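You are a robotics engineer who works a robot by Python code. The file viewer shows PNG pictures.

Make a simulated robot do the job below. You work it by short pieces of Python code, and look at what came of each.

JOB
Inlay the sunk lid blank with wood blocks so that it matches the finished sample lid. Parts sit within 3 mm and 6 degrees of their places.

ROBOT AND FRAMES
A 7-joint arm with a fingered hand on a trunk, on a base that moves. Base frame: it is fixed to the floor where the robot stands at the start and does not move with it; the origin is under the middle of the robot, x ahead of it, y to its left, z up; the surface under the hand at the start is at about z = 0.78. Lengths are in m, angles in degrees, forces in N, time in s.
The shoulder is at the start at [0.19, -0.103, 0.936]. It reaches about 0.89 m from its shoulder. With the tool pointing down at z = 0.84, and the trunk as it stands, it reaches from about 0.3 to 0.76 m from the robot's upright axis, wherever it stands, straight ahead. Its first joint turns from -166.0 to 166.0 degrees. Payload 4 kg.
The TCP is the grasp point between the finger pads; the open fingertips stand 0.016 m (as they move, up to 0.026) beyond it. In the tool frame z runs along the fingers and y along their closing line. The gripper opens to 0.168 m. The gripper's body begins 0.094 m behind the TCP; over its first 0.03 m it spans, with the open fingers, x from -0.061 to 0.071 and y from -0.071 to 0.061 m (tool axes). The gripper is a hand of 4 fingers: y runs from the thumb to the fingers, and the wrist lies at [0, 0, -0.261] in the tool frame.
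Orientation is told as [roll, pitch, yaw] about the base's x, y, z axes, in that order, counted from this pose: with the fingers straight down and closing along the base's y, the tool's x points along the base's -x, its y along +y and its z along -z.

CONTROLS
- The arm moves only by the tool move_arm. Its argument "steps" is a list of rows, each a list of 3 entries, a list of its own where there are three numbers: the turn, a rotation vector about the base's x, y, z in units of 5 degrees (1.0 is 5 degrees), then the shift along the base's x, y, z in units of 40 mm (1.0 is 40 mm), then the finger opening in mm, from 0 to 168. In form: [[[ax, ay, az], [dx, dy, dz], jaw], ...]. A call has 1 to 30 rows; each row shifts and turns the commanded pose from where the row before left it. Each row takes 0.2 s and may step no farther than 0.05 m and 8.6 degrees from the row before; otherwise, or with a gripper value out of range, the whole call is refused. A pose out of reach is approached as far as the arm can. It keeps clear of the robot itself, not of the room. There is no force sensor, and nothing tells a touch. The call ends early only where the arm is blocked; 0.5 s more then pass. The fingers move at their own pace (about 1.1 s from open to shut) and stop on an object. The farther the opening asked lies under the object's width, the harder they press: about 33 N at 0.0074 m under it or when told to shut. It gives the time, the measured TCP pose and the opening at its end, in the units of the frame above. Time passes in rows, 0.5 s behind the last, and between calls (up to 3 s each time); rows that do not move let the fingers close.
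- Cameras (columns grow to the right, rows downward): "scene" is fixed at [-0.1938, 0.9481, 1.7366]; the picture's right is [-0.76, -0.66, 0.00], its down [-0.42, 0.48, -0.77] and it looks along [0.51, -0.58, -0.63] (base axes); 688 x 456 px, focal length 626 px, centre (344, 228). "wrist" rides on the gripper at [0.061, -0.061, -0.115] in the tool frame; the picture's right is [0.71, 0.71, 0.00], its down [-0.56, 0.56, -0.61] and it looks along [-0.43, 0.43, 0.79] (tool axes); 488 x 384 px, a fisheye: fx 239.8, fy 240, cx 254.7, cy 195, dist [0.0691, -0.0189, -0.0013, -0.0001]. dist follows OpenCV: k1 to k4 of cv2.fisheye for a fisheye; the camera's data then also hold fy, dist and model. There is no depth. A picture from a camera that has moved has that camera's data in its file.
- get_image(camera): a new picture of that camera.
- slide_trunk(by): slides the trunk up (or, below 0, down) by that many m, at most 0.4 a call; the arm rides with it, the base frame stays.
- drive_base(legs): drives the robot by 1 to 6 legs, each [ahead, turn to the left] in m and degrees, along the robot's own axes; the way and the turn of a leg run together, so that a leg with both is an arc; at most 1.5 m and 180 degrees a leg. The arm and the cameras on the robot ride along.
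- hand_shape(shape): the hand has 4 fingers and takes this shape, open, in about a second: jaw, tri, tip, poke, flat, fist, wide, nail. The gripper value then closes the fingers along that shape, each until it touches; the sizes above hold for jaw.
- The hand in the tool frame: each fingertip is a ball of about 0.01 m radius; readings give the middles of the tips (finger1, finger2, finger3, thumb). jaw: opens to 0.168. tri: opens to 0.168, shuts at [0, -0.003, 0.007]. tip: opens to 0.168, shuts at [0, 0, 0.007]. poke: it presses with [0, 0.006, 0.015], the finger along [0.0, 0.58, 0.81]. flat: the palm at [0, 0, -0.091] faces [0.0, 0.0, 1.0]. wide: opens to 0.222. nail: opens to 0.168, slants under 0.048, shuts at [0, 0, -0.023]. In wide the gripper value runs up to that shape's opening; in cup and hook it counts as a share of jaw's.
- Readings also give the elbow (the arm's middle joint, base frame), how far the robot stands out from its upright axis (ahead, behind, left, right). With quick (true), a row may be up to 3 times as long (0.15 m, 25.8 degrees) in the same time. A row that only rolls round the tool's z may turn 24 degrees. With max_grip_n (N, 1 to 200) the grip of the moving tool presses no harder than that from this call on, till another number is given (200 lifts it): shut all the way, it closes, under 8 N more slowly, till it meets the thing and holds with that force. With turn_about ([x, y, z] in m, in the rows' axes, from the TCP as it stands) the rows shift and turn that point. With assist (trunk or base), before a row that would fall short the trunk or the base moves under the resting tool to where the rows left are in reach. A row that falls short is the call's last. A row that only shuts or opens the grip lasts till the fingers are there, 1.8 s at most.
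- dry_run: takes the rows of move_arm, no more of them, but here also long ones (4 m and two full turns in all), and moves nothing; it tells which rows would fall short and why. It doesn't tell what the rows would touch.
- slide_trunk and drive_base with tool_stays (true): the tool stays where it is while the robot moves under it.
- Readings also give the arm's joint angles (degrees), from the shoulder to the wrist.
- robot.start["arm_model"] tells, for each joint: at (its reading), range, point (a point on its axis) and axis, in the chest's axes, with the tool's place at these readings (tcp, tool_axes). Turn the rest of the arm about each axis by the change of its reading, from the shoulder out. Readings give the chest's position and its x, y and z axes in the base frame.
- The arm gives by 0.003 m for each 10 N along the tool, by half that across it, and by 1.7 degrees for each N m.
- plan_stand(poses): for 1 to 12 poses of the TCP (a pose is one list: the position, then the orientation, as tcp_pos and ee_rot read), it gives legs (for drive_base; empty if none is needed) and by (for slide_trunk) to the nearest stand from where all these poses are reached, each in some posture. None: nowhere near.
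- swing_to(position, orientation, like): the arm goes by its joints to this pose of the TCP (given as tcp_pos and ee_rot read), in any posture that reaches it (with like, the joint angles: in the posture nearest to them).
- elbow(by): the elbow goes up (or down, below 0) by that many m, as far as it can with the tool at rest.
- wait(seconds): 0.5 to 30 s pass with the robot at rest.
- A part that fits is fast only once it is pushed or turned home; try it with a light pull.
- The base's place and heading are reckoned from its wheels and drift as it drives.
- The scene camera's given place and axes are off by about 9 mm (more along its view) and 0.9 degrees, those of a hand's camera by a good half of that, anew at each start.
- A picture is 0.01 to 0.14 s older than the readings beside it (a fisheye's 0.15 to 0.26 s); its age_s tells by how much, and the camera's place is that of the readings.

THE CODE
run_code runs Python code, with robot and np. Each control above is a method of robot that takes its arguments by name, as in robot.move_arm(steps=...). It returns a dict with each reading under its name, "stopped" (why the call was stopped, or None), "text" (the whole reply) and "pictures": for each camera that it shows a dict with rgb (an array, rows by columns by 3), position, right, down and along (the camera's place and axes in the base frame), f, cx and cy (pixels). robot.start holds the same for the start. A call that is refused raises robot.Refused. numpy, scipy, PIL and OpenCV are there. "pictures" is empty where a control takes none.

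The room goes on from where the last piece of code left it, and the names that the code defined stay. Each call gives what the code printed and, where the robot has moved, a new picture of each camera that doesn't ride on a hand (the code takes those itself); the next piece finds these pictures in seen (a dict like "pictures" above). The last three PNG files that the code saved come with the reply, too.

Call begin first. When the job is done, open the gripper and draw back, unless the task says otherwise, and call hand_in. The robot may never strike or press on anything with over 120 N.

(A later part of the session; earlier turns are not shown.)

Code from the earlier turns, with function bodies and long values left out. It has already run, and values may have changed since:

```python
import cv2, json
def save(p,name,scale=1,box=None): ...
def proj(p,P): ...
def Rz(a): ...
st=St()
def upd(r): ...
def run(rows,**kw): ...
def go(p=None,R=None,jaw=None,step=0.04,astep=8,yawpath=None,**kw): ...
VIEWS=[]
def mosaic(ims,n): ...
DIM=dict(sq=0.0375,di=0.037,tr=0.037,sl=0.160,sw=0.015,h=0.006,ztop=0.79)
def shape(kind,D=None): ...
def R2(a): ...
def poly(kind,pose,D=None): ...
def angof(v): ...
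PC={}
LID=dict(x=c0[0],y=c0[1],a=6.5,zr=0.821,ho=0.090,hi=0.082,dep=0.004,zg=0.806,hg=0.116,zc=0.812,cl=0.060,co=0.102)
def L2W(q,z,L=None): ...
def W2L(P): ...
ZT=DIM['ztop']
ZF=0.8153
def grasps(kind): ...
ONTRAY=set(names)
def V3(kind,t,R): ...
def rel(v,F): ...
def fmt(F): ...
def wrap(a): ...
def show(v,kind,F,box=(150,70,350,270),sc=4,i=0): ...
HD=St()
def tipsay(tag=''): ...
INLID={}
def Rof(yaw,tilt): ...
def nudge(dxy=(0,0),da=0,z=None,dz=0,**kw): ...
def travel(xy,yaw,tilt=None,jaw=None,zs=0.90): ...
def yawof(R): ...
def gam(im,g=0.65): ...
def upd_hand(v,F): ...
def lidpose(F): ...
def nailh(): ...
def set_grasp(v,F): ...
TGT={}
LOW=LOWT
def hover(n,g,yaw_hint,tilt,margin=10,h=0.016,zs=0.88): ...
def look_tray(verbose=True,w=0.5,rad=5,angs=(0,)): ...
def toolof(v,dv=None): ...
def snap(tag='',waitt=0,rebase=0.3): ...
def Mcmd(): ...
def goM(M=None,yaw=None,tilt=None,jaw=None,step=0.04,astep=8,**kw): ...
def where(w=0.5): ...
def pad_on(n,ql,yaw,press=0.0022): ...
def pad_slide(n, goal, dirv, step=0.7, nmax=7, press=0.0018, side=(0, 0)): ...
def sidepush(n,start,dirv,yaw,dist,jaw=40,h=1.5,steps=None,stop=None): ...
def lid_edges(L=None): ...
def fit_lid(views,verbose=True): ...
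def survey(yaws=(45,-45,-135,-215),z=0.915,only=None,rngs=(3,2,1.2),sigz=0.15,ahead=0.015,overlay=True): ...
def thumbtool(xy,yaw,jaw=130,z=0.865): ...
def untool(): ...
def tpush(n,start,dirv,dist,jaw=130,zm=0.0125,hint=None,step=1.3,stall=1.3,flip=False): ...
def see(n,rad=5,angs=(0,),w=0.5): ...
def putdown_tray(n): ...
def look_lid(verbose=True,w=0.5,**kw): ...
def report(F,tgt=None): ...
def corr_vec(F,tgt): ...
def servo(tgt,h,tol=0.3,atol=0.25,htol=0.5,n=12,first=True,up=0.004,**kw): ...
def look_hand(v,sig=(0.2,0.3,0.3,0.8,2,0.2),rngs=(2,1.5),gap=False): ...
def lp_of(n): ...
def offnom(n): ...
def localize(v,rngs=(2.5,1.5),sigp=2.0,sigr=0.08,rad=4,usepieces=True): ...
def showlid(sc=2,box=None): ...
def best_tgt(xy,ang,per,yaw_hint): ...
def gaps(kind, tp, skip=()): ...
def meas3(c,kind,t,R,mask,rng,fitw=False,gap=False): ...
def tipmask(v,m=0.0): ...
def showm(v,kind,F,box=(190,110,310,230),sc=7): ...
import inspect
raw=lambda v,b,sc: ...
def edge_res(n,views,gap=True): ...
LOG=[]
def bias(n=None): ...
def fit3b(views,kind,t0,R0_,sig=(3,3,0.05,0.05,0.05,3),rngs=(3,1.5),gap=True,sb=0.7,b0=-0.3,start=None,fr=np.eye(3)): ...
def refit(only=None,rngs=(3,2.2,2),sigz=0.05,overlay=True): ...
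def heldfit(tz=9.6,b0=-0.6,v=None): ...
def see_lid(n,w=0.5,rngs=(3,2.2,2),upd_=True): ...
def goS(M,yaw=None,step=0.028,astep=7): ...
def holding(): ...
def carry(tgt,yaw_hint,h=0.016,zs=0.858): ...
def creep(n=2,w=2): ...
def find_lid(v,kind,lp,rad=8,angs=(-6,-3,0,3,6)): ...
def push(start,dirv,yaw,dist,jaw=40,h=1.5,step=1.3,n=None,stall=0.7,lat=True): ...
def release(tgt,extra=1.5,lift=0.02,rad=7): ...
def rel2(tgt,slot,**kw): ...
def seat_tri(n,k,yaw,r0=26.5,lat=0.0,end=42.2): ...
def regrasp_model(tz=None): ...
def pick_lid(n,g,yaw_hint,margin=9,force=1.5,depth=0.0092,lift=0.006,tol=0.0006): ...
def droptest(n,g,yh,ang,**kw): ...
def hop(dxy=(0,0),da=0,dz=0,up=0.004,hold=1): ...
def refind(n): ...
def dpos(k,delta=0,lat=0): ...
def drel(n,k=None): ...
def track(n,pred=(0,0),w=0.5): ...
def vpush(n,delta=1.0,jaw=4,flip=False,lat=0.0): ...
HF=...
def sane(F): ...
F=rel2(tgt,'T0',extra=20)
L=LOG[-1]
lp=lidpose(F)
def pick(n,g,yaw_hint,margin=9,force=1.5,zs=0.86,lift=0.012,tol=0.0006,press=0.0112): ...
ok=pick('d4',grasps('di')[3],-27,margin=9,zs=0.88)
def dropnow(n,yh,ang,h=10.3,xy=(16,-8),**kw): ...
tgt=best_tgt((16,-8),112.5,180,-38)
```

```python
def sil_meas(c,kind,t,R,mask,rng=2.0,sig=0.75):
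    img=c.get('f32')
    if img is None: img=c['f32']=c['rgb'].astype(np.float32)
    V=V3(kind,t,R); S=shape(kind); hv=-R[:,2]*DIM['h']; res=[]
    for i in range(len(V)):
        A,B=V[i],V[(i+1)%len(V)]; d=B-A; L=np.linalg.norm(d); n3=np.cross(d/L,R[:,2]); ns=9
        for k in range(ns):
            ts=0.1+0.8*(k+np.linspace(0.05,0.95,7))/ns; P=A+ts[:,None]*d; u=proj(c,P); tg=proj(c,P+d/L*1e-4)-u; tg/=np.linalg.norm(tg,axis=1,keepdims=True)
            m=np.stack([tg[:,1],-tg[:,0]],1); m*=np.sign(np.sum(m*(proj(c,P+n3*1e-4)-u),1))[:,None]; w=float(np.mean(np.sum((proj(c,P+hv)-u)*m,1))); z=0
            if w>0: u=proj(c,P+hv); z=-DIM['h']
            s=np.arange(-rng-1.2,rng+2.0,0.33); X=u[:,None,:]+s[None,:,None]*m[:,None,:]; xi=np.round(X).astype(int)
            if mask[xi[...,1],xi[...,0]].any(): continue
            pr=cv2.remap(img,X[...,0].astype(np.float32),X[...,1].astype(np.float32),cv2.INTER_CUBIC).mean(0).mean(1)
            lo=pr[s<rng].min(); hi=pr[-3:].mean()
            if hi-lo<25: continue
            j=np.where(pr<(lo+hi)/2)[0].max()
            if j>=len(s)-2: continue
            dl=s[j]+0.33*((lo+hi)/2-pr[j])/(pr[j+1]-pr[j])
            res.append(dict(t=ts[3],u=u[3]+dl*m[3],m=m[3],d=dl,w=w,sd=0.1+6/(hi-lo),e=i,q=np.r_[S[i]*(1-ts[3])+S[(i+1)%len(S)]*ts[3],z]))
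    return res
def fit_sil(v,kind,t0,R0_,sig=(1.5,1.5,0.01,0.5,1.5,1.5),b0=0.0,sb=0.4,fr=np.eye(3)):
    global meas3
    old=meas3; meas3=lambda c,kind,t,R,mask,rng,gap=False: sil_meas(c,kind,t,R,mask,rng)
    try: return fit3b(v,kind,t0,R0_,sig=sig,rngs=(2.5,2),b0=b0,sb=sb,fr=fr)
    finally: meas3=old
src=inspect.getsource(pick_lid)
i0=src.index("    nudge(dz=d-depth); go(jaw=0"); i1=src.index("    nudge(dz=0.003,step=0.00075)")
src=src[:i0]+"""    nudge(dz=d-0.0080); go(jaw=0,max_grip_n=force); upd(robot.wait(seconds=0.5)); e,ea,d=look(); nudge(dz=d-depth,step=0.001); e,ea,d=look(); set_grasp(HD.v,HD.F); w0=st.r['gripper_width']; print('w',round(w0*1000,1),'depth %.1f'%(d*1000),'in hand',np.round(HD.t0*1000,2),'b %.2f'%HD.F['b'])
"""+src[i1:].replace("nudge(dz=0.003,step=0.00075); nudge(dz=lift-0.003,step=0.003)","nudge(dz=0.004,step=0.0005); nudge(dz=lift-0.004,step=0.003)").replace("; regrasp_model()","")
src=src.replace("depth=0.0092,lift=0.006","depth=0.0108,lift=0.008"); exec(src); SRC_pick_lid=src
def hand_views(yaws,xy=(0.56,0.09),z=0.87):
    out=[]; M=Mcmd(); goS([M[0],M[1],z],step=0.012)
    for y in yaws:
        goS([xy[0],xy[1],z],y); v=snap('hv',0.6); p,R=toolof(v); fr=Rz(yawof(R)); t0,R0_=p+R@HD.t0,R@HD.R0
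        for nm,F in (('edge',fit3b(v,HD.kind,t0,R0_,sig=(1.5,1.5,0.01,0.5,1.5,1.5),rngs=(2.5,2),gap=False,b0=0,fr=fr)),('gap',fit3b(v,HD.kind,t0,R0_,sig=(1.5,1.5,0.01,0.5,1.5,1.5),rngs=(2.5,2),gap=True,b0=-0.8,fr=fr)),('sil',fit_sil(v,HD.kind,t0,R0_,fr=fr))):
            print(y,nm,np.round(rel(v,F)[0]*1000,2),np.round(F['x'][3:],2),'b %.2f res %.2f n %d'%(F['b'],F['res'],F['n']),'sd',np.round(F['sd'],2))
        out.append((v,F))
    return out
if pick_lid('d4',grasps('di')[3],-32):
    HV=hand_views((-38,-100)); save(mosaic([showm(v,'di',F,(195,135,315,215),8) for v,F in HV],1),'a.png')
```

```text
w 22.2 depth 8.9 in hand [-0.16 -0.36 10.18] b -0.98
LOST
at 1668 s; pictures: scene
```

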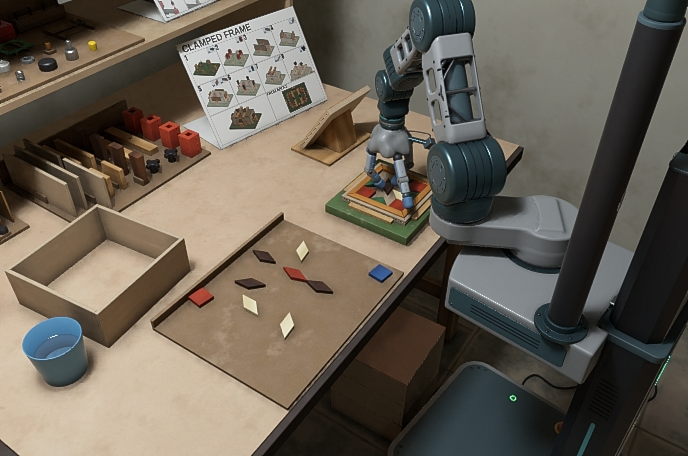

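```python
tipsay(); v0=HD.v; v=snap('x',0.5); localize(v)
save(np.hstack([gam(cv2.resize(x['rgb'][60:300,130:400],None,fx=3,fy=3)) for x in (VIEWS[-3],v0,v)]),'a.png'); print([ (x['tag'],round(x['w']*1000,1),np.round(np.array(x['tips'])[[1,3]]*1000,1).tolist(),x['rot'].tolist()) for x in VIEWS[-5:]])
```

```text
w 11.7 f2 [-0.2 16.9  7.3] th [ -0.3 -16.6   8.1] side [123.3  -0.7 -11.8] z 0.8404 0.8418
[('pl', 39.6, [[0.0, 27.5, 5.8], [0.0, -28.5, 5.7]], [0.0, -0.1, -31.2]), ('pl', 39.6, [[0.0, 27.5, 5.8], [0.0, -28.5, 5.7]], [-0.1, -0.2, -30.7]), ('pl', 21.1, [[0.2, 19.9, 7.1], [0.2, -20.9, 6.8]], [-0.1, -0.2, -30.7]), ('pl', 22.2, [[0.2, 19.9, 7.1], [0.2, -20.9, 6.8]], [-0.1, -0.3, -30.8]), ('x', 13.8, [[-0.2, 16.4, 6.0], [-0.7, -16.2, 6.3]], [-0.1, -0.2, -30.8])]
at 1668 s; pictures: scene
```

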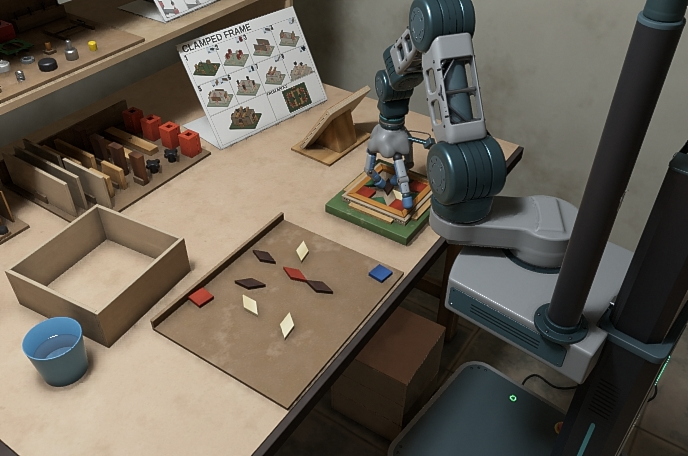

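```python
import os
save(np.hstack([gam(cv2.resize(x['rgb'][60:300,130:400],None,fx=2.4,fy=2.4)) for x in (VIEWS[-3],v0,v)]),'b.png')
nudge(dz=0.01); refind('d4'); save(showlid(),'c.png')
```

```text
found [ 14.84  -7.19 120.32] 0.12680195117157644 28
at 1672 s; pictures: scene, b.png, c.png
```

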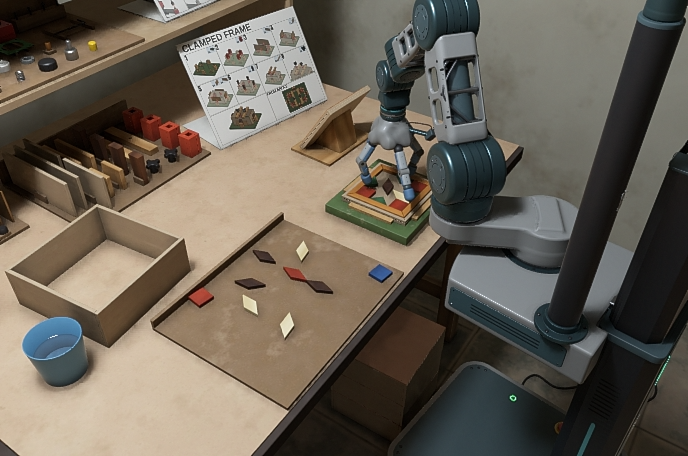

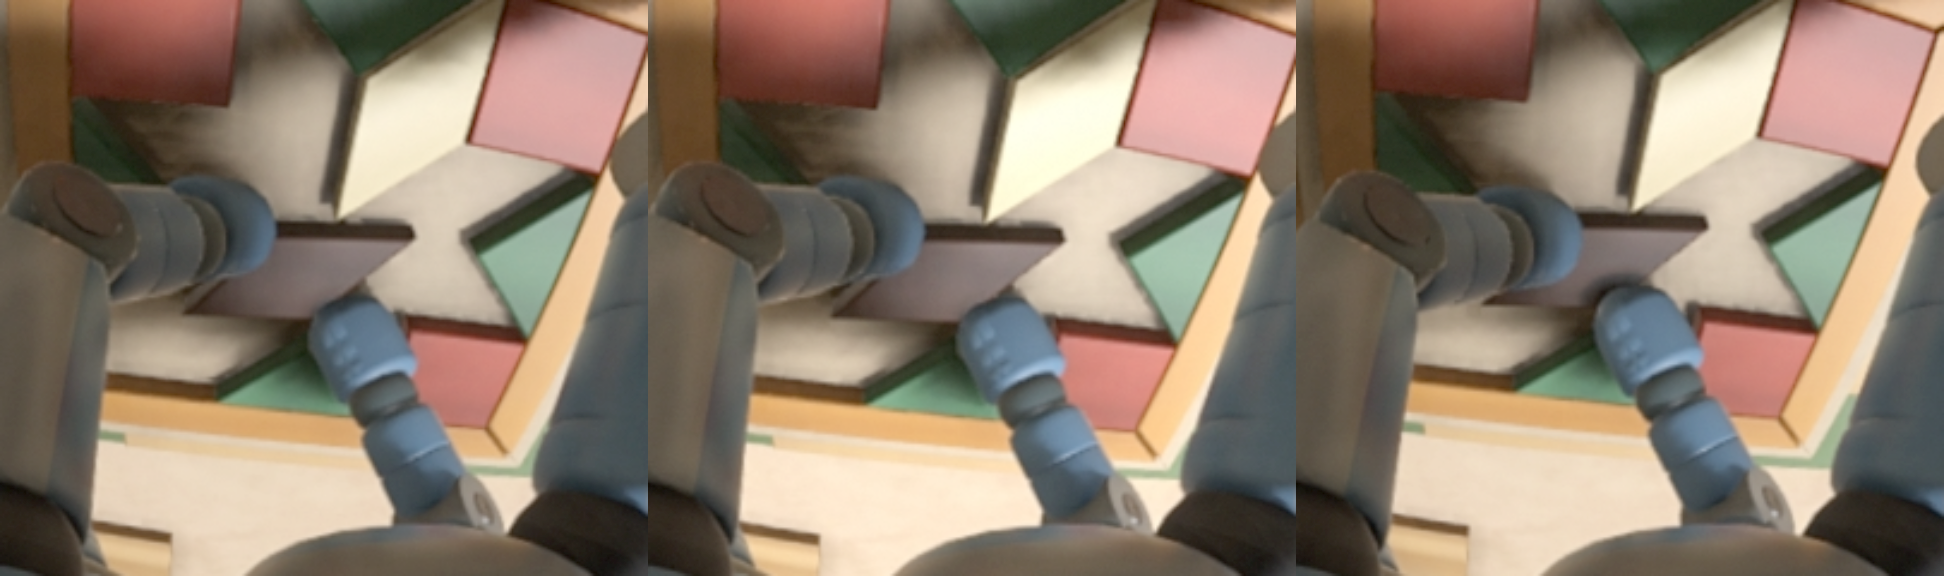

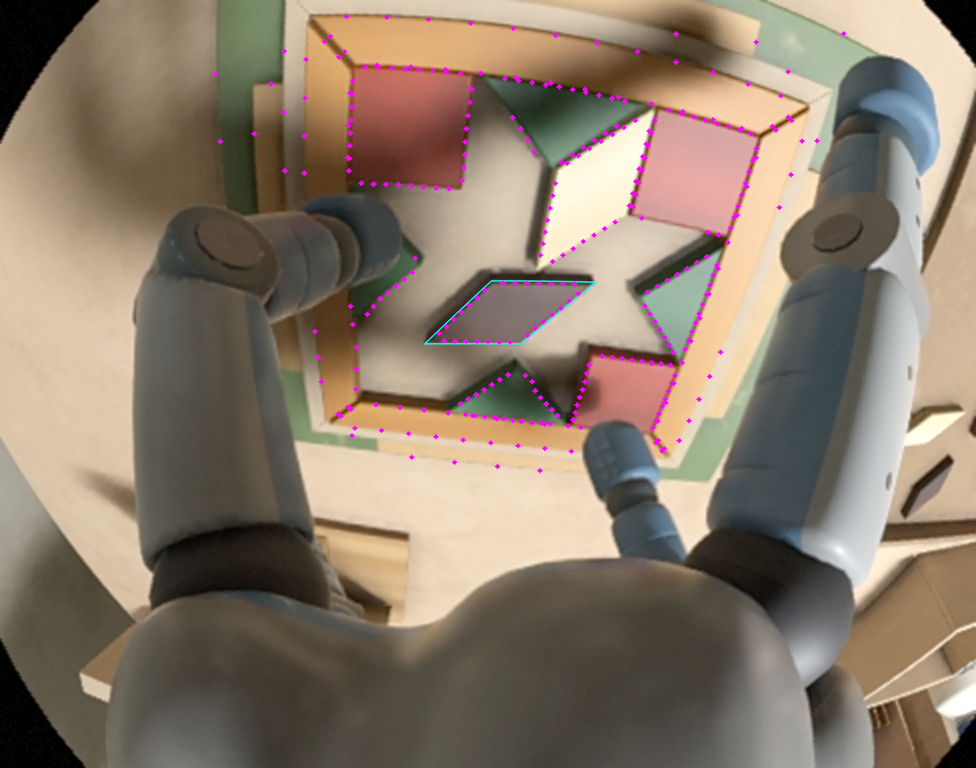

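```python
def close_ease(g,force=1.5):
    go(jaw=0,max_grip_n=force); upd(robot.wait(seconds=0.5)); ws=[st.r['gripper_width']*1000]
    for i in range(10):
        if ws[-1]<g[2]*1000-1.3 or (i>1 and ws[-1]<g[2]*1000-0.3 and abs(ws[-1]-ws[-3])<0.4): break
        dd=0.0003; st.p=st.p+[0,0,dd]; run([[[0,0,0],[0,0,dd/0.04],0.]]+[[[0,0,0],[0,0,0],0.]]*2); ws.append(st.r['gripper_width']*1000)
    return np.round(ws,1)
src=SRC_pick_lid
i0=src.index("    nudge(dz=d-0.0080)"); i1=src.index("e,ea,d=look(); set_grasp")
src=src[:i0]+"    nudge(dz=d-depth); print(close_ease(g,force)); "+src[i1:]
src=src.replace("depth=0.0108","depth=0.0097").replace("nudge(dz=0.004,step=0.0005); nudge(dz=lift-0.004,step=0.003)","nudge(dz=0.003,step=0.00075); nudge(dz=lift-0.003,step=0.003)"); exec(src); SRC_pick_lid=src
def pick(n,g,yaw_hint,margin=9,force=1.5,zs=0.86,lift=0.012,tol=0.0006,depth=0.0102):
    hover(n,g,yaw_hint,0,margin,zs=zs); e,ea=look_tray(); PC[n][1]=HD.F['pose'].copy(); nudge(e,ea)
    nudge(z=ZT-0.0065+LOW,step=0.007)
    for i in range(4):
        e,ea=look_tray()
        if np.linalg.norm(e)<tol and abs(ea)<0.5: break
        if i<3: hop(e*0.7,ea*0.8,up=0.003)
    nudge(z=ZT-depth+LOW); print('w',close_ease(g,force))
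    e,ea=look_tray(); tipsay('closed'); set_grasp(HD.v,HD.F); print('in hand',np.round(HD.t0*1000,2)); PC[n][1]=HD.F['pose'].copy()
    bx=(150,70,370,270); ims=[show(HD.v,HD.kind,HD.F,bx,3)]; w0=st.r['gripper_width']
    nudge(dz=0.003,step=0.00075); nudge(dz=lift-0.003,step=0.003); v=snap('lift',1.5); F=look_hand(v); print('lifted',fmt(F)); tipsay('lifted'); ims.append(show(v,HD.kind,F,bx,3))
    save(gam(mosaic(ims,2)),'a.png'); HD.v,HD.F=v,F
    ok=holding() and abs(st.r['gripper_width']-w0)<0.0025 and F['res']<0.45 and F['n']>=6 and abs(F['x'][2])<0.6
    if ok: ONTRAY.discard(n); upd_hand(v,F)
    print('OK' if ok else 'CHECK'); return ok
if pick_lid('d4',grasps('di')[3],-32):
    HV=hand_views((-38,-100)); save(mosaic([showm(v,'di',F,(195,135,315,215),8) for v,F in HV],1),'a.png')
```

```text
[25.4 25.7 25.7]
w 25.7 depth 9.4 in hand [0.56 0.07 9.74] b -1.06
OK
-38 edge [1.04 0.14 9.75] [-0.11  0.5  -0.55] b -0.49 res 0.04 n 18 sd [0.32 0.3  0.01 0.49 1.25 0.68]
-38 gap [ 0.72 -0.25  9.74] [-0.18  1.08 -0.09] b -1.15 res 0.14 n 18 sd [0.25 0.21 0.01 0.49 1.18 0.72]
-38 sil [0.99 0.08 9.75] [-0.12  0.47 -0.57] b -0.48 res 0.04 n 22 sd [0.36 0.26 0.01 0.49 1.24 0.67]
-100 edge [ 0.4  -0.43  9.74] [-0.01  0.27 -0.67] b -0.26 res 0.05 n 18 sd [0.3  0.27 0.01 0.48 1.25 0.68]
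-100 gap [ 0.72 -0.83  9.74] [ 0.05  0.08 -0.24] b -0.75 res 0.15 n 16 sd [0.52 0.46 0.01 0.49 1.3  0.92]
-100 sil [ 0.02 -0.69  9.74] [-0.01  0.53 -0.8 ] b -0.11 res 0.05 n 18 sd [0.44 0.29 0.01 0.49 1.26 0.68]
at 1689 s; pictures: scene, a.png
```

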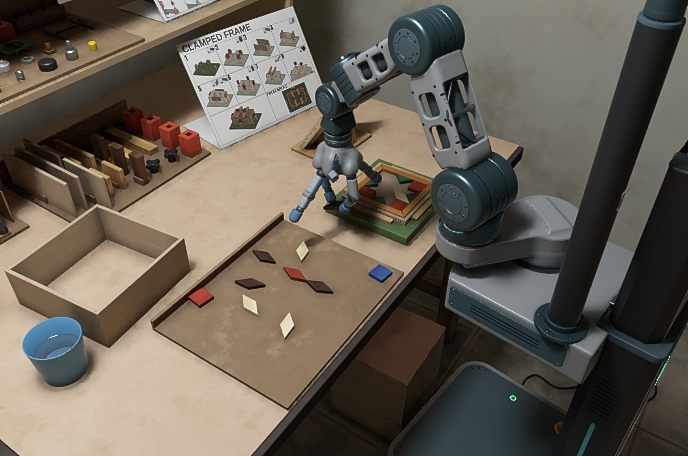

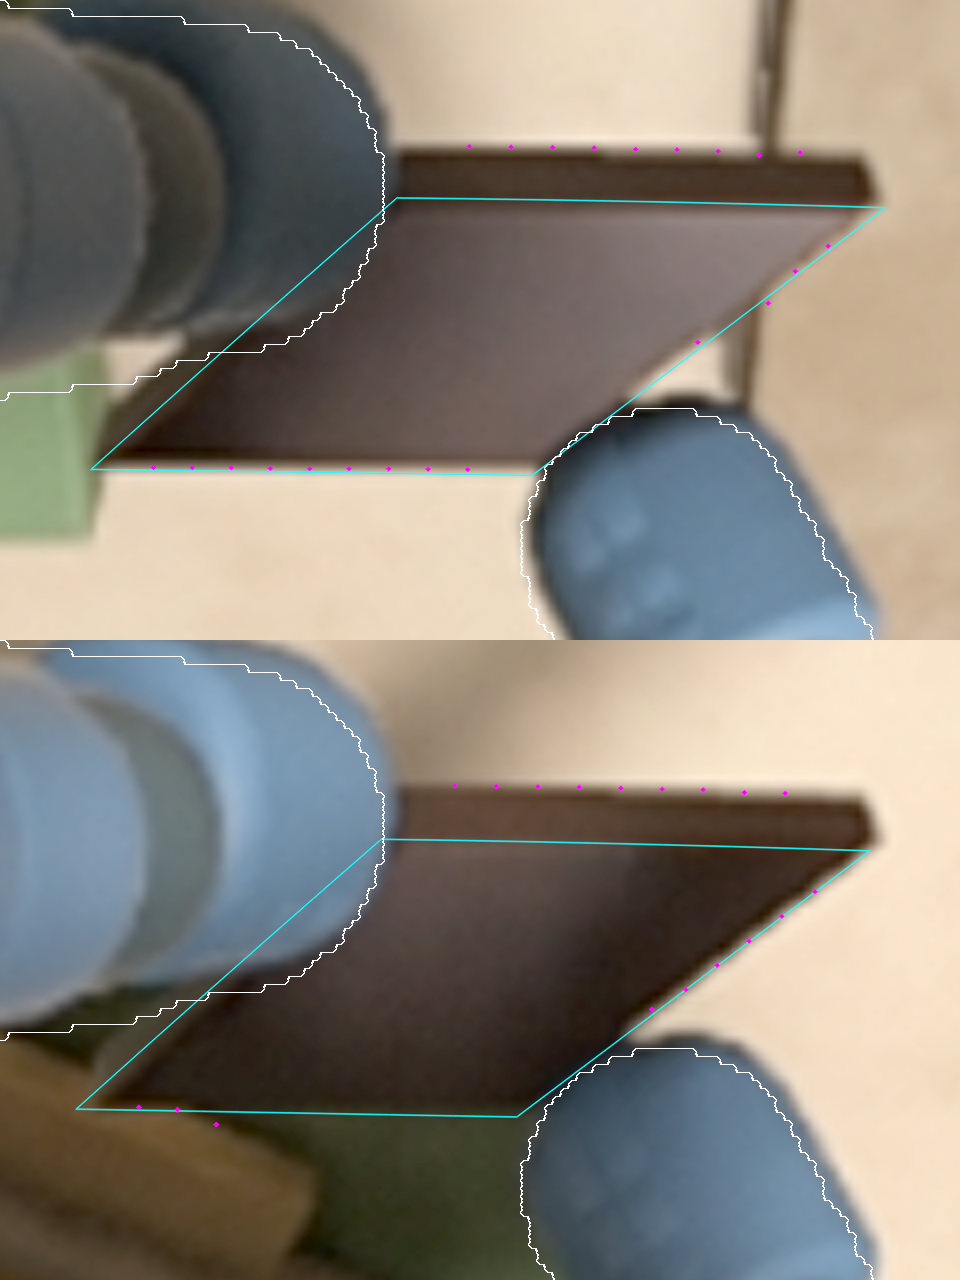

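```python
from scipy.optimize import minimize
def allgaps(kind,tp,skip=()):
    A=poly(kind,np.r_[tp[:2]/1000,tp[2]]); out={}
    for m in INLID:
        if m in skip: continue
        l=lp_of(m); B=poly(INLID[m][0],np.r_[l[:2]/1000,l[2]]); best=-9
        for P,Q in ((A,B),(B,A)):
            E=np.roll(P,-1,0)-P; N=np.c_[E[:,1],-E[:,0]]; N/=np.linalg.norm(N,axis=1,keepdims=True)
            best=max(best,np.max(np.min(np.einsum('iqc,ic->iq',Q[None]-P[:,None],N),1)))
        out[m]=best*1000
    return out
def best_slot(kind,tp0,wpos=0.05,skip=()):
    tp0=np.array(tp0,float); near=[m for m,g in allgaps(kind,tp0,skip).items() if g<6]; sk=[m for m in INLID if m not in near]
    f=lambda x:np.log(sum(np.exp(-4*g) for g in allgaps(kind,tp0+x,sk).values()))/4+wpos*(x[0]**2+x[1]**2+0.3*x[2]**2)
    s=minimize(f,np.zeros(3),method='Nelder-Mead',options=dict(initial_simplex=np.r_[np.zeros((1,3)),0.5*np.eye(3)],xatol=0.01,fatol=1e-4)); tp=tp0+s.x
    print('slot',np.round(tp,2),'moved',np.round(s.x,2),gaps(kind,tp,skip)); return tp
def set_hand(t,da=0):
    HD.t0=np.array(t)/1000; R=Rof(0,0); HD.R0=R.T@Rz(da)@R@HD.R0; HD.t,HD.R=HD.t0,HD.R0; HD.x=np.zeros(6)
def look_fixed(w=0.5):
    v=snap('place_'+HD.n,w,rebase=0.0); localize(v); p,R=toolof(v); t,Rp=p+R@HD.t0,R@HD.R0
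    C=fit3b(v,HD.kind,t,Rp,sig=(1,1,0.01,0.5,2,1),rngs=(2.0,2.0),gap=HD.n[0]=='d',b0=-1.0 if HD.n[0]=='d' else -0.3,sb=0.3,fr=Rz(yawof(R)))
    F=dict(C); F.update(t=t,R=Rp,pose=np.r_[t[:2],angof(Rp[:,0])]); HD.v,HD.F=v,F; return F
def servo2(tgt,h,tol=0.25,atol=0.3,htol=0.4,n=12):
    for i in range(n):
        F=look_fixed(); report(F,tgt)
        if not sane(F): return False
        e,ea=corr_vec(F,tgt); eh=(h-nailh())/1000; lp=lidpose(F)
        if np.hypot(*(lp[:2]-tgt[:2]))<tol and abs(ea)<atol and abs(eh)<htol/1000: return True
        if i==n-1: break
        big=np.linalg.norm(e)>0.001 or abs(eh)>0.0015; g=1.0 if (big or i==0) else 0.5
        hop(e*g,ea*(1.0 if i==0 else 0.6),eh*(1 if abs(eh)>0.0012 else 0.6),up=0.004 if eh>-0.003 else -eh)
    return False
set_hand((0.8,0.0,9.74),-0.4)
xy,a=dpos(2); tgt=best_tgt(xy+2.0*np.array([0.707,-0.707]),a,180,-38); tgt=best_slot('di',tgt,wpos=0.1)
if carry(tgt,-38):
    ok=servo2(tgt,10.8); print(ok)
    save(np.hstack([showlid()[:,100:868],cv2.resize(showm(HD.v,HD.kind,HD.F,(195,115,315,235),7),(768,768))]),'a.png')
```

```text
slot [-11.69  31.29 112.59] moved [0.28 0.22 0.09] {'s1': 3.05, 'q3': 3.15, 'tB': 1.42, 'c2': 1.38}
yaw -38.2 [-40.2, 70.2, 23.1, 122.5, 0.2, 34.7, -81.9] 0.026
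  err [ 1.41 -0.7   0.  ] nail 15.7 bot 15.4 tilt [0.4 0.3] | loc n48 r0.28 [ 1.1 -0.5 -0.3] | fit [ 0.1  0.   0.   0.1  0.2 -0.1] n17 r0.10 w 26.0
  err [ 0.17 -0.35  0.03] nail 11.5 bot 11.3 tilt [0.4 0.2] | loc n47 r0.29 [ 1.5 -0.7  0.5] | fit [ 0.1  0.1  0.   0.1 -0.2 -0. ] n18 r0.08 w 26.0
  err [-0.25  0.55  0.01] nail 10.3 bot 10.1 tilt [0.4 0.2] | loc n47 r0.27 [ 1.3 -0.3 -0.3] | fit [ 0.1  0.1  0.   0.1 -0.1 -0.1] n17 r0.06 w 26.0
  err [-0.2  -0.29  0.01] nail 10.4 bot 10.2 tilt [0.4 0.2] | loc n47 r0.30 [ 1.3 -0.7 -0.3] | fit [ 0.1  0.1  0.   0.1 -0.2 -0.1] n17 r0.05 w 26.0
  err [-0.16 -0.02  0.02] nail 11.1 bot 10.8 tilt [0.4 0.2] | loc n47 r0.24 [ 1.1 -0.4  0.2] | fit [ 0.1  0.1  0.   0.1 -0.1 -0. ] n17 r0.06 w 26.0
True
at 1701 s; pictures: scene, a.png
```

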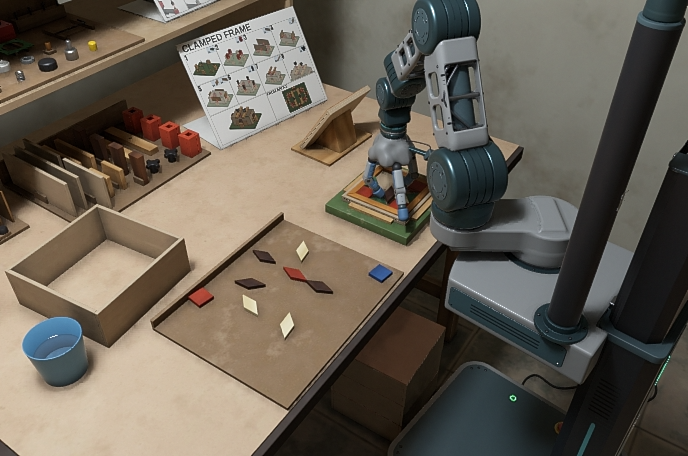

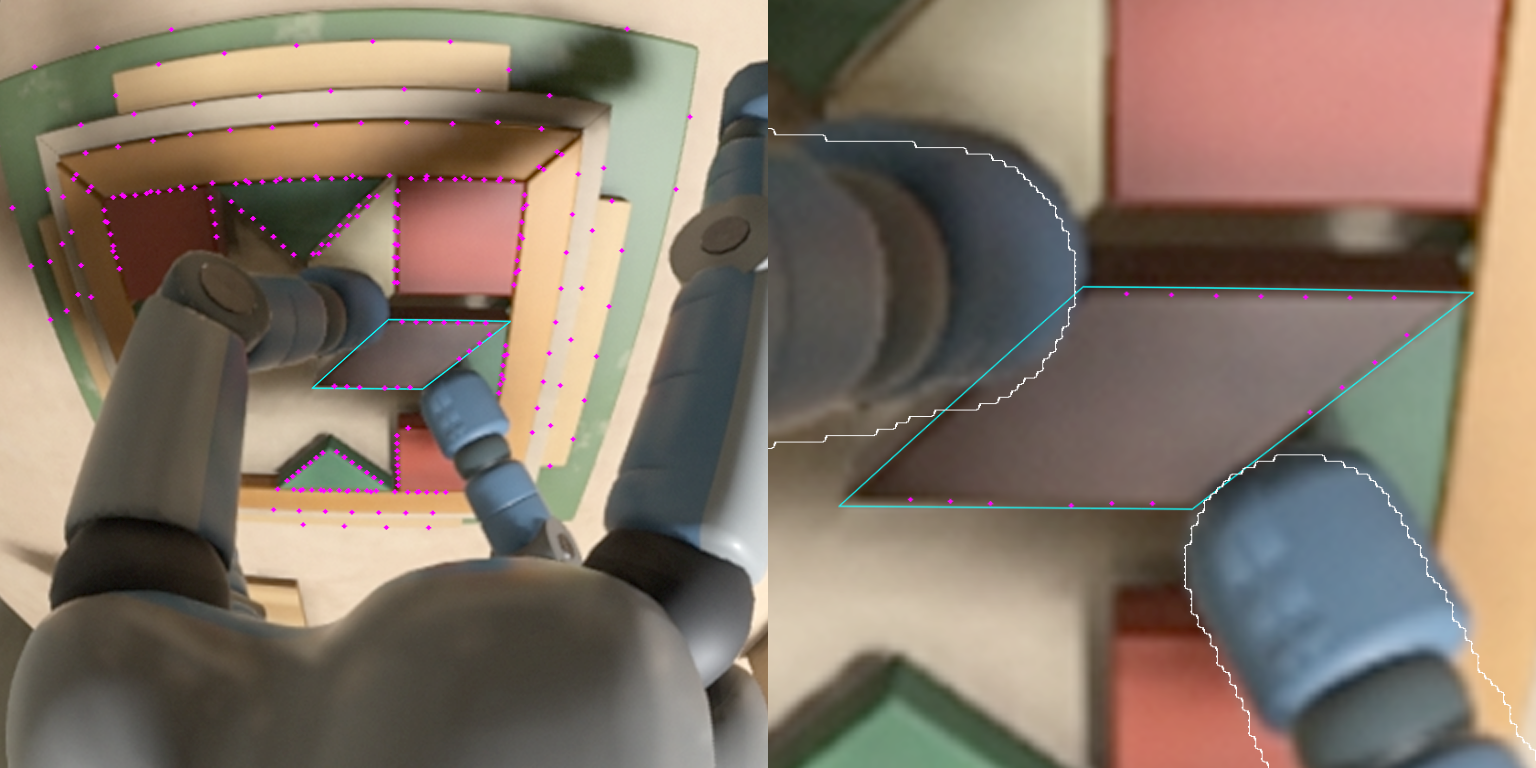

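```python
def sink(tgt,h=9.4):
    for i in range(3):
        dz=h-nailh()
        if dz>-0.35: break
        nudge(dz=dz/1000,step=0.001); F=look_fixed(); report(F,tgt)
        if not holding(): print('slipped out'); break
    return HD.F
F=sink(tgt); print(gaps('di',lidpose(F)))
if min(gaps('di',lidpose(F)).values())>0.7 and holding():
    rel2(tgt,'D2',extra=14); L=LOG[-1]; print(L['land']-L['held'],drel('d4'))
```

```text
err [-0.09  0.08  0.03] nail 10.0 bot 9.8 tilt [0.4 0.2] | loc n47 r0.27 [ 1.6 -0.4  0.7] | fit [ 0.1  0.1  0.   0.1 -0.1 -0.2] n17 r0.07 w 26.1
  err [-0.07  0.09  0.03] nail 9.9 bot 9.7 tilt [0.4 0.2] | loc n47 r0.27 [ 1.6 -0.4  1. ] | fit [ 0.1  0.1  0.   0.1 -0.1 -0.1] n17 r0.07 w 25.6
  err [-0.07  0.09  0.03] nail 9.9 bot 9.7 tilt [0.4 0.2] | loc n47 r0.26 [ 1.6 -0.4  1.4] | fit [ 0.1  0.1  0.   0.1 -0.2 -0.1] n17 r0.06 w 25.6
{'s1': 2.97, 'q3': 3.06, 'tB': 1.4, 'c2': 1.39}
w 25.6 -> 39.699999999999996
dropped [-11.72  31.81 112.01] b -0.98 res 0.04 n 28 [ 1.4 -0.1  1.7]
placed [-11.98  32.17 111.97] b -1.00 res 0.07 n 28
[-0.2244  0.7952 -0.6531] [-0.8268 -1.1791 -0.5332]
at 1709 s; pictures: scene, a.png
```

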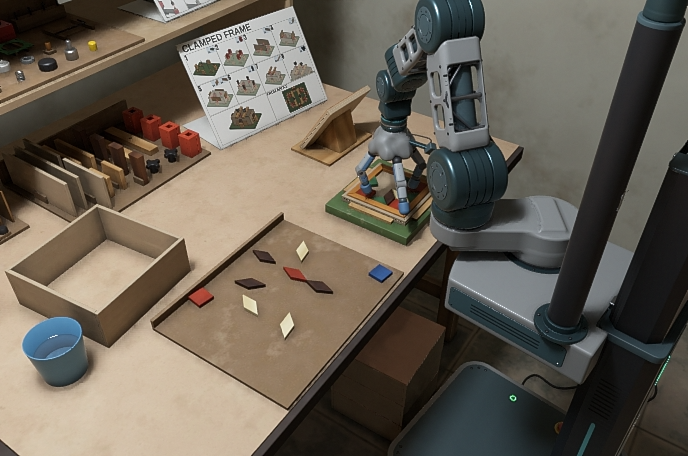

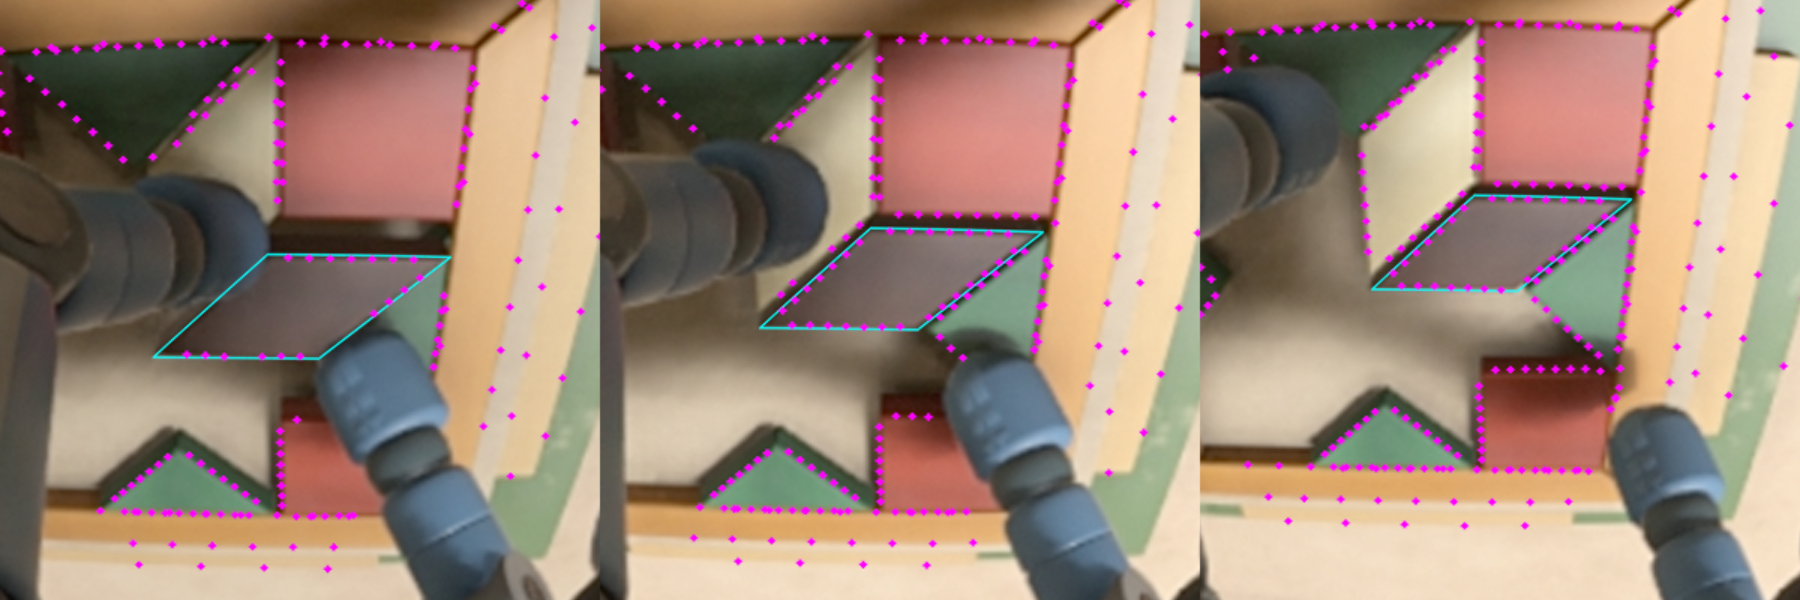

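```python
survey(); print(gaps('di',lp_of('d4'),skip=('d4',)))
```

```text
lid offset [-0.65 -0.04 -0.06] sd [0.06 0.06 0.04] n 270
s4 [  0.35 -73.04   0.16] b -0.09 sd [0.15 0.04 0.06] n 112 res 0.23 off [ 0.35 -0.17  0.16  0.39]
s1 [ -0.6   73.38 180.  ] b -0.14 sd [0.13 0.04 0.05] n 110 res 0.13 off [-0.6   0.51 -0.    0.79]
s2 [73.24  0.5  89.96] b -0.20 sd [0.04 0.14 0.06] n 112 res 0.17 off [ 0.37  0.5  -0.04  0.62]
s3 [-73.02   0.13 -89.97] b -0.23 sd [0.04 0.13 0.05] n 112 res 0.18 off [-0.15  0.13  0.03  0.2 ]
q1 [46.67 46.68  0.03] b -0.67 sd [0.04 0.04 0.19] n 128 res 0.15 off [0.8  0.81 0.03 1.14]
q3 [-46.42  46.79 -90.01] b -0.66 sd [0.05 0.05 0.21] n 128 res 0.23 off [-0.55  0.92 -0.01  1.07]
q4 [-46.54 -46.47   0.25] b -0.55 sd [0.05 0.05 0.21] n 128 res 0.27 off [-0.67 -0.6   0.25  0.9 ]
tD [56.39  0.14 89.92] b -0.49 sd [0.05 0.09 0.23] n 96 res 0.23 off [ 0.47  0.14 -0.08  0.49]
tA [-56.35  -0.45 -89.85] b -0.68 sd [0.05 0.07 0.22] n 96 res 0.17 off [-0.44 -0.45  0.15  0.63]
tB [   0.96   56.54 -179.91] b -0.66 sd [0.07 0.04 0.19] n 96 res 0.09 off [0.96 0.63 0.09 1.15]
c2 [-33.85  13.95 -24.06] b -0.20 sd [0.07 0.04 0.12] n 112 res 0.11 off [-1.42  0.51 -1.56  1.5 ]
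tC [  0.26 -56.28  -0.26] b -0.44 sd [0.1  0.06 0.26] n 96 res 0.24 off [ 0.26 -0.37 -0.26  0.45]
d4 [-12.    31.59 111.67] b -0.74 sd [0.07 0.09 0.16] n 103 res 0.23 off [ 1.43 -0.85 -0.83  1.67]
{'s1': 2.58, 'q3': 2.72, 'tB': 1.04, 'c2': 1.77}
at 1724 s; pictures: scene, s.png
```

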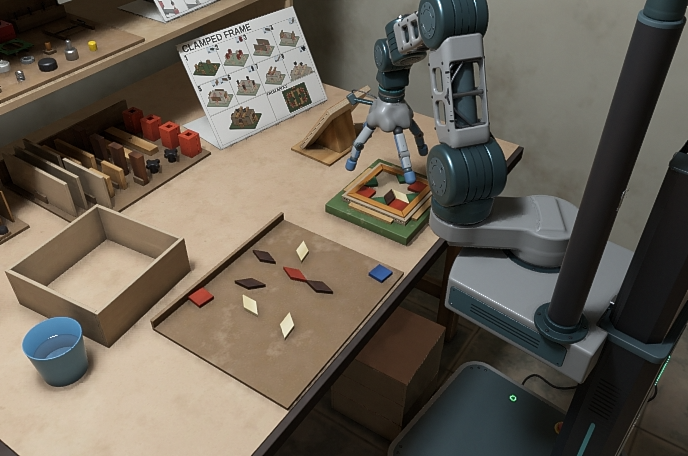

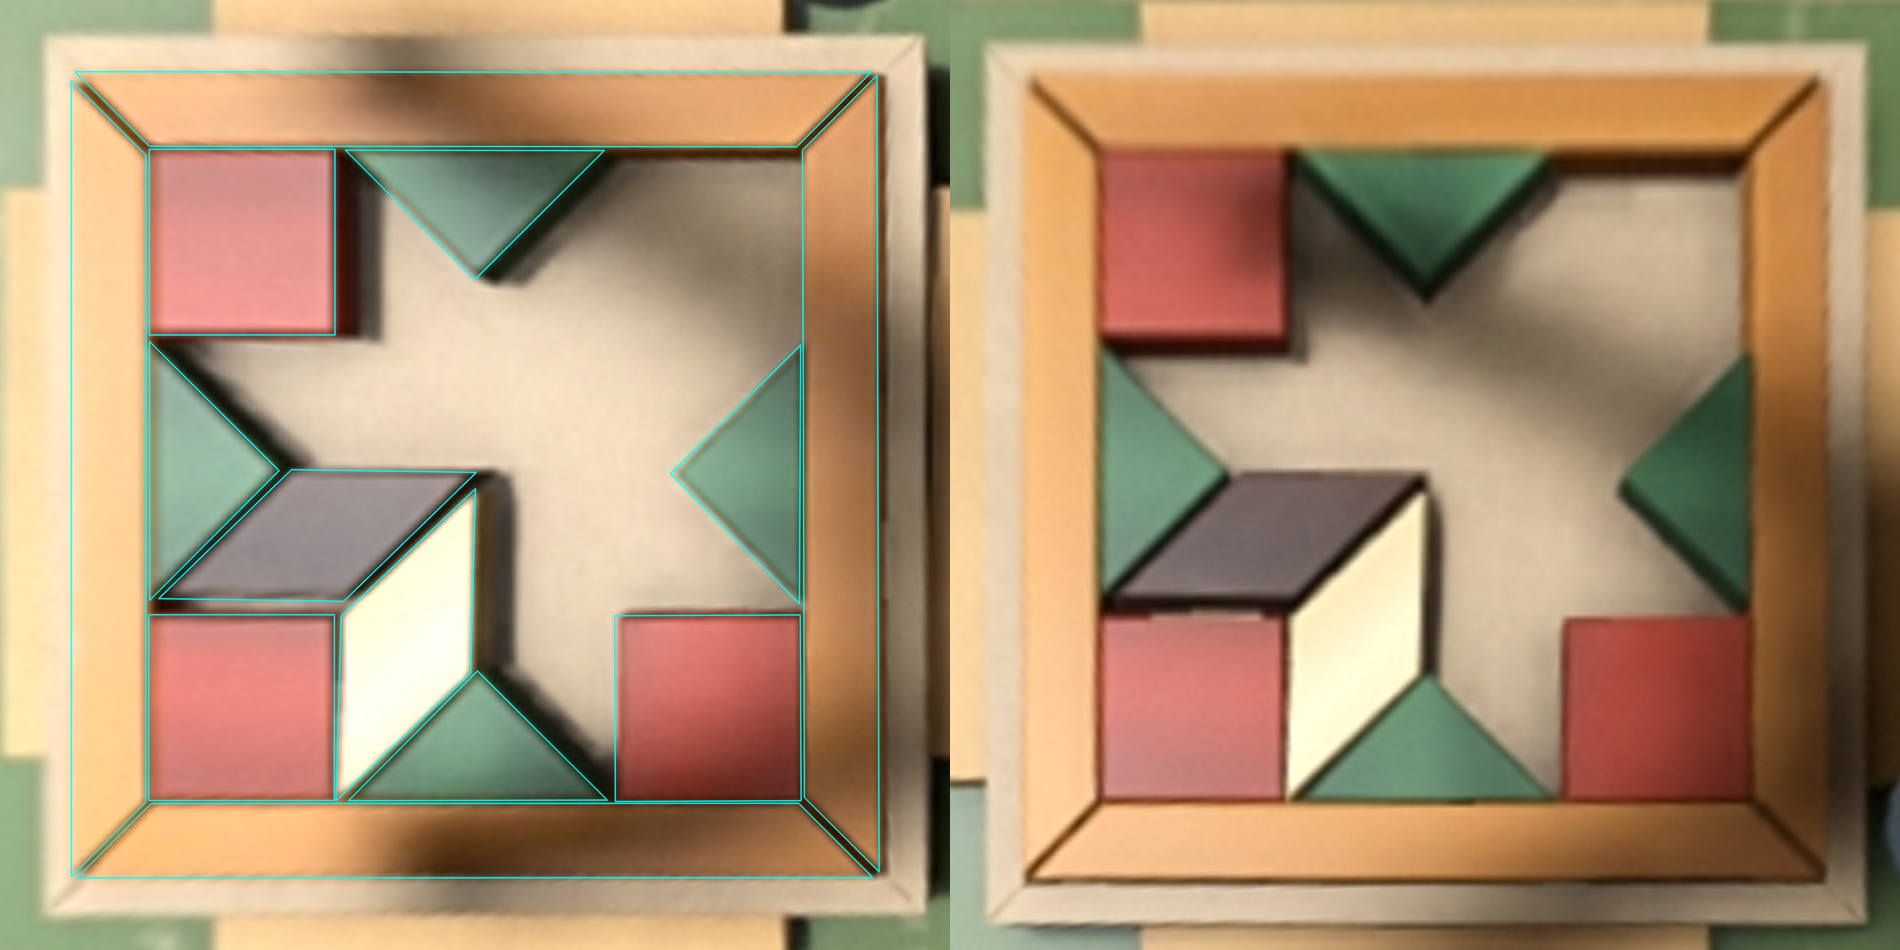

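```python
def spush(n,start,dirv,yaw,meas,want,maxd,jaw=2,step=1.0,h=1.2,first=None):
    dl=np.array(dirv,float); dl/=np.linalg.norm(dl); d=R2(LID['a'])@dl; q=L2W(np.array(start)/1000,0)[0,:2]; HD.held=False; meas=np.array(meas,float); meas/=np.linalg.norm(meas)
    travel(q,yaw,0,jaw,zs=0.852); nudge(z=ZF+LOW+0.014,step=0.015); track(n); p0=lp_of(n).copy()
    nudge(q-HD.M[:2],dz=(ZF+LOW+h/1000)-HD.M[2],step=0.006); track(n); s=0
    while True:
        dp=lp_of(n)-p0; m=W2L(HD.M)[0]*1000-start; print('  s %.1f M'%s,np.round(m,1),'h %.1f piece'%((HD.M[2]-ZF-LOW)*1000),np.round(dp,2),'n %d res %.2f'%(HD.F['n'],HD.F['res']))
        if dp[:2]@meas>want-0.25 or s>=maxd-0.01: break
        ds=min(first if (first and s==0) else step,maxd-s); nudge(d*ds/1000,step=0.003); s+=ds; track(n)
    save(showlid(),'a.png'); nudge(-d*0.0025); nudge(dz=0.016,step=0.008); go(jaw=90); track(n); print('final',np.round(lp_of(n),2),np.round(offnom(n),2))
spush('d4',(11.5,13),(-1,0.9),6.7,(-1,0),2.6,9.5,first=3)
```

```text
s 0.0 M [0.1 0.3] h 1.1 piece [ 0.19 -0.29  0.63] n 21 res 0.03
  s 3.0 M [-1.8  1.5] h 1.0 piece [-0.85 -0.14  1.1 ] n 21 res 0.11
  s 4.0 M [-2.4  2.3] h 1.1 piece [-1.49 -0.05  0.42] n 21 res 0.05
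  s 5.0 M [-3.5  3.4] h 1.2 piece [-2.79  0.49  0.03] n 21 res 0.04
final [-15.02  32.42 110.34] [-1.59 -0.02 -2.16  1.59]
at 1738 s; pictures: scene, a.png
```

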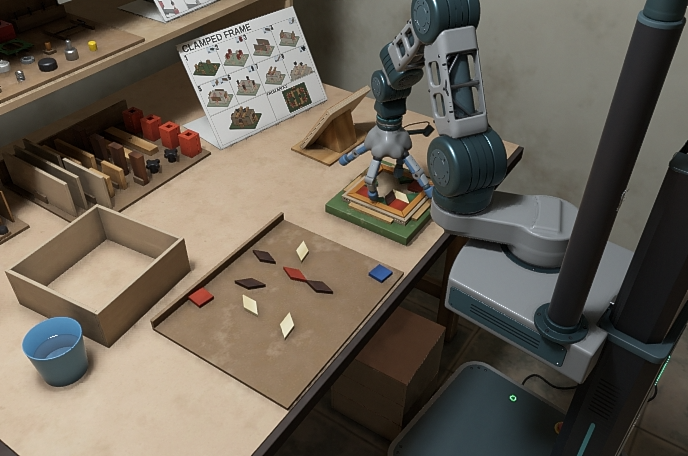

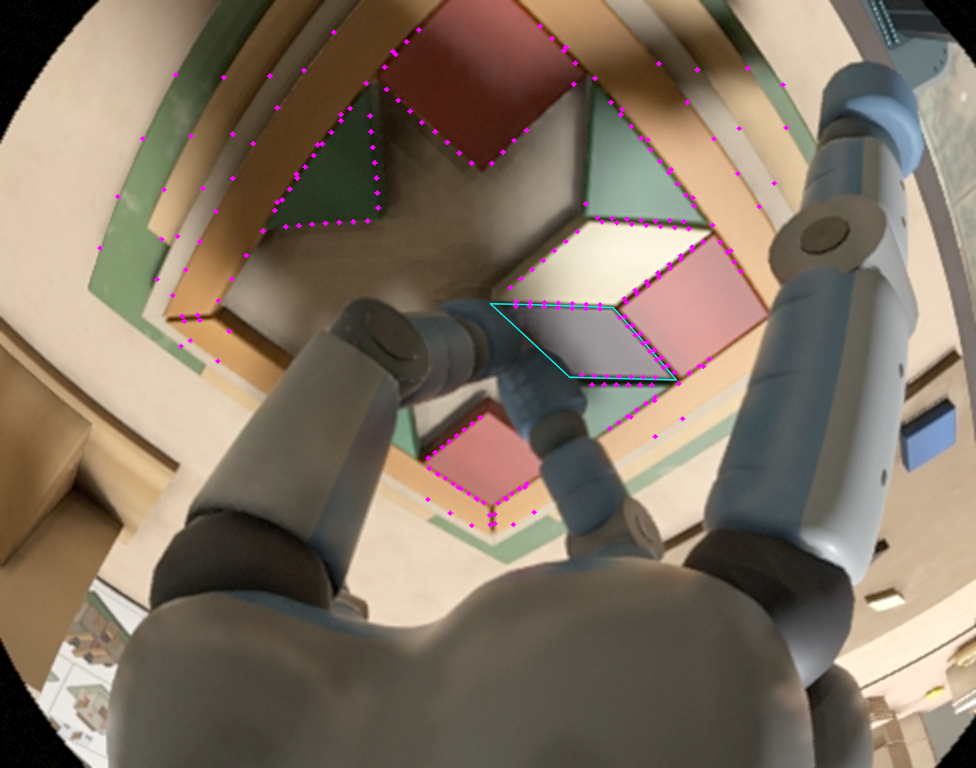

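```python
spush('tB',(17,26),(-1,0),6.7,(-1,0),0.8,6,step=0.8,first=1.2); survey()
```

```text
s 0.0 M [ 0.1 -0.8] h 0.8 piece [ 0.63 -0.17  0.15] n 15 res 0.08
  s 1.2 M [-1.2 -0.6] h 0.9 piece [ 0.74 -0.19  0.25] n 14 res 0.05
  s 2.0 M [-2.6 -0.3] h 1.0 piece [ 0.83 -0.18  0.31] n 14 res 0.08
  s 2.8 M [-2.6 -0.3] h 1.0 piece [ 0.85 -0.18  0.34] n 14 res 0.08
  s 3.6 M [-3.4 -0.8] h 1.0 piece [ 0.8  -0.13  0.38] n 14 res 0.07
  s 4.4 M [-4.5 -0.5] h 0.8 piece [ 0.6  -0.16  0.02] n 13 res 0.02
  s 5.2 M [-5.5 -0.9] h 0.9 piece [  0.46  -0.19 359.77] n 13 res 0.04
  s 6.0 M [-6.1 -0.1] h 1.0 piece [ 0.39 -0.17 -0.  ] n 12 res 0.02
final [  0.67  56.55 179.82] [ 0.67  0.64 -0.18  0.93]
lid offset [-0.63 -0.07 -0.09] sd [0.06 0.06 0.04] n 260
s4 [  0.29 -73.08   0.24] b -0.11 sd [0.14 0.04 0.06] n 112 res 0.18 off [ 0.29 -0.21  0.24  0.36]
s1 [  -0.52   73.37 -179.96] b -0.14 sd [0.13 0.04 0.05] n 110 res 0.13 off [-0.52  0.5   0.04  0.72]
s2 [73.3   0.45 89.97] b -0.21 sd [0.04 0.13 0.06] n 112 res 0.13 off [ 0.43  0.45 -0.03  0.62]
s3 [-73.02   0.09 -90.  ] b -0.22 sd [0.04 0.13 0.05] n 112 res 0.20 off [-0.15  0.09  0.    0.17]
q1 [46.68 46.65  0.11] b -0.67 sd [0.04 0.04 0.19] n 128 res 0.13 off [0.81 0.78 0.11 1.13]
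q3 [-46.51  46.74 -89.88] b -0.73 sd [0.04 0.05 0.19] n 128 res 0.18 off [-0.64  0.87  0.12  1.08]
q4 [-46.53 -46.45   0.21] b -0.49 sd [0.05 0.05 0.21] n 128 res 0.26 off [-0.66 -0.58  0.21  0.88]
tD [56.51  0.07 89.97] b -0.50 sd [0.05 0.09 0.23] n 96 res 0.22 off [ 0.6   0.07 -0.03  0.61]
tA [-56.32  -0.49 -90.03] b -0.69 sd [0.05 0.07 0.22] n 96 res 0.14 off [-0.41 -0.49 -0.03  0.64]
tB [   0.82   56.52 -179.99] b -0.59 sd [0.07 0.04 0.2 ] n 96 res 0.10 off [0.82 0.61 0.01 1.02]
c2 [-33.97  14.01 -24.15] b -0.22 sd [0.07 0.04 0.12] n 112 res 0.10 off [-1.53  0.57 -1.65  1.63]
tC [  0.39 -56.34   0.14] b -0.44 sd [0.1  0.06 0.26] n 96 res 0.25 off [ 0.39 -0.43  0.14  0.58]
d4 [-14.78  32.52 110.88] b -0.94 sd [0.05 0.08 0.15] n 112 res 0.16 off [-1.35  0.09 -1.62  1.35]
at 1767 s; pictures: scene, a.png, s.png
```

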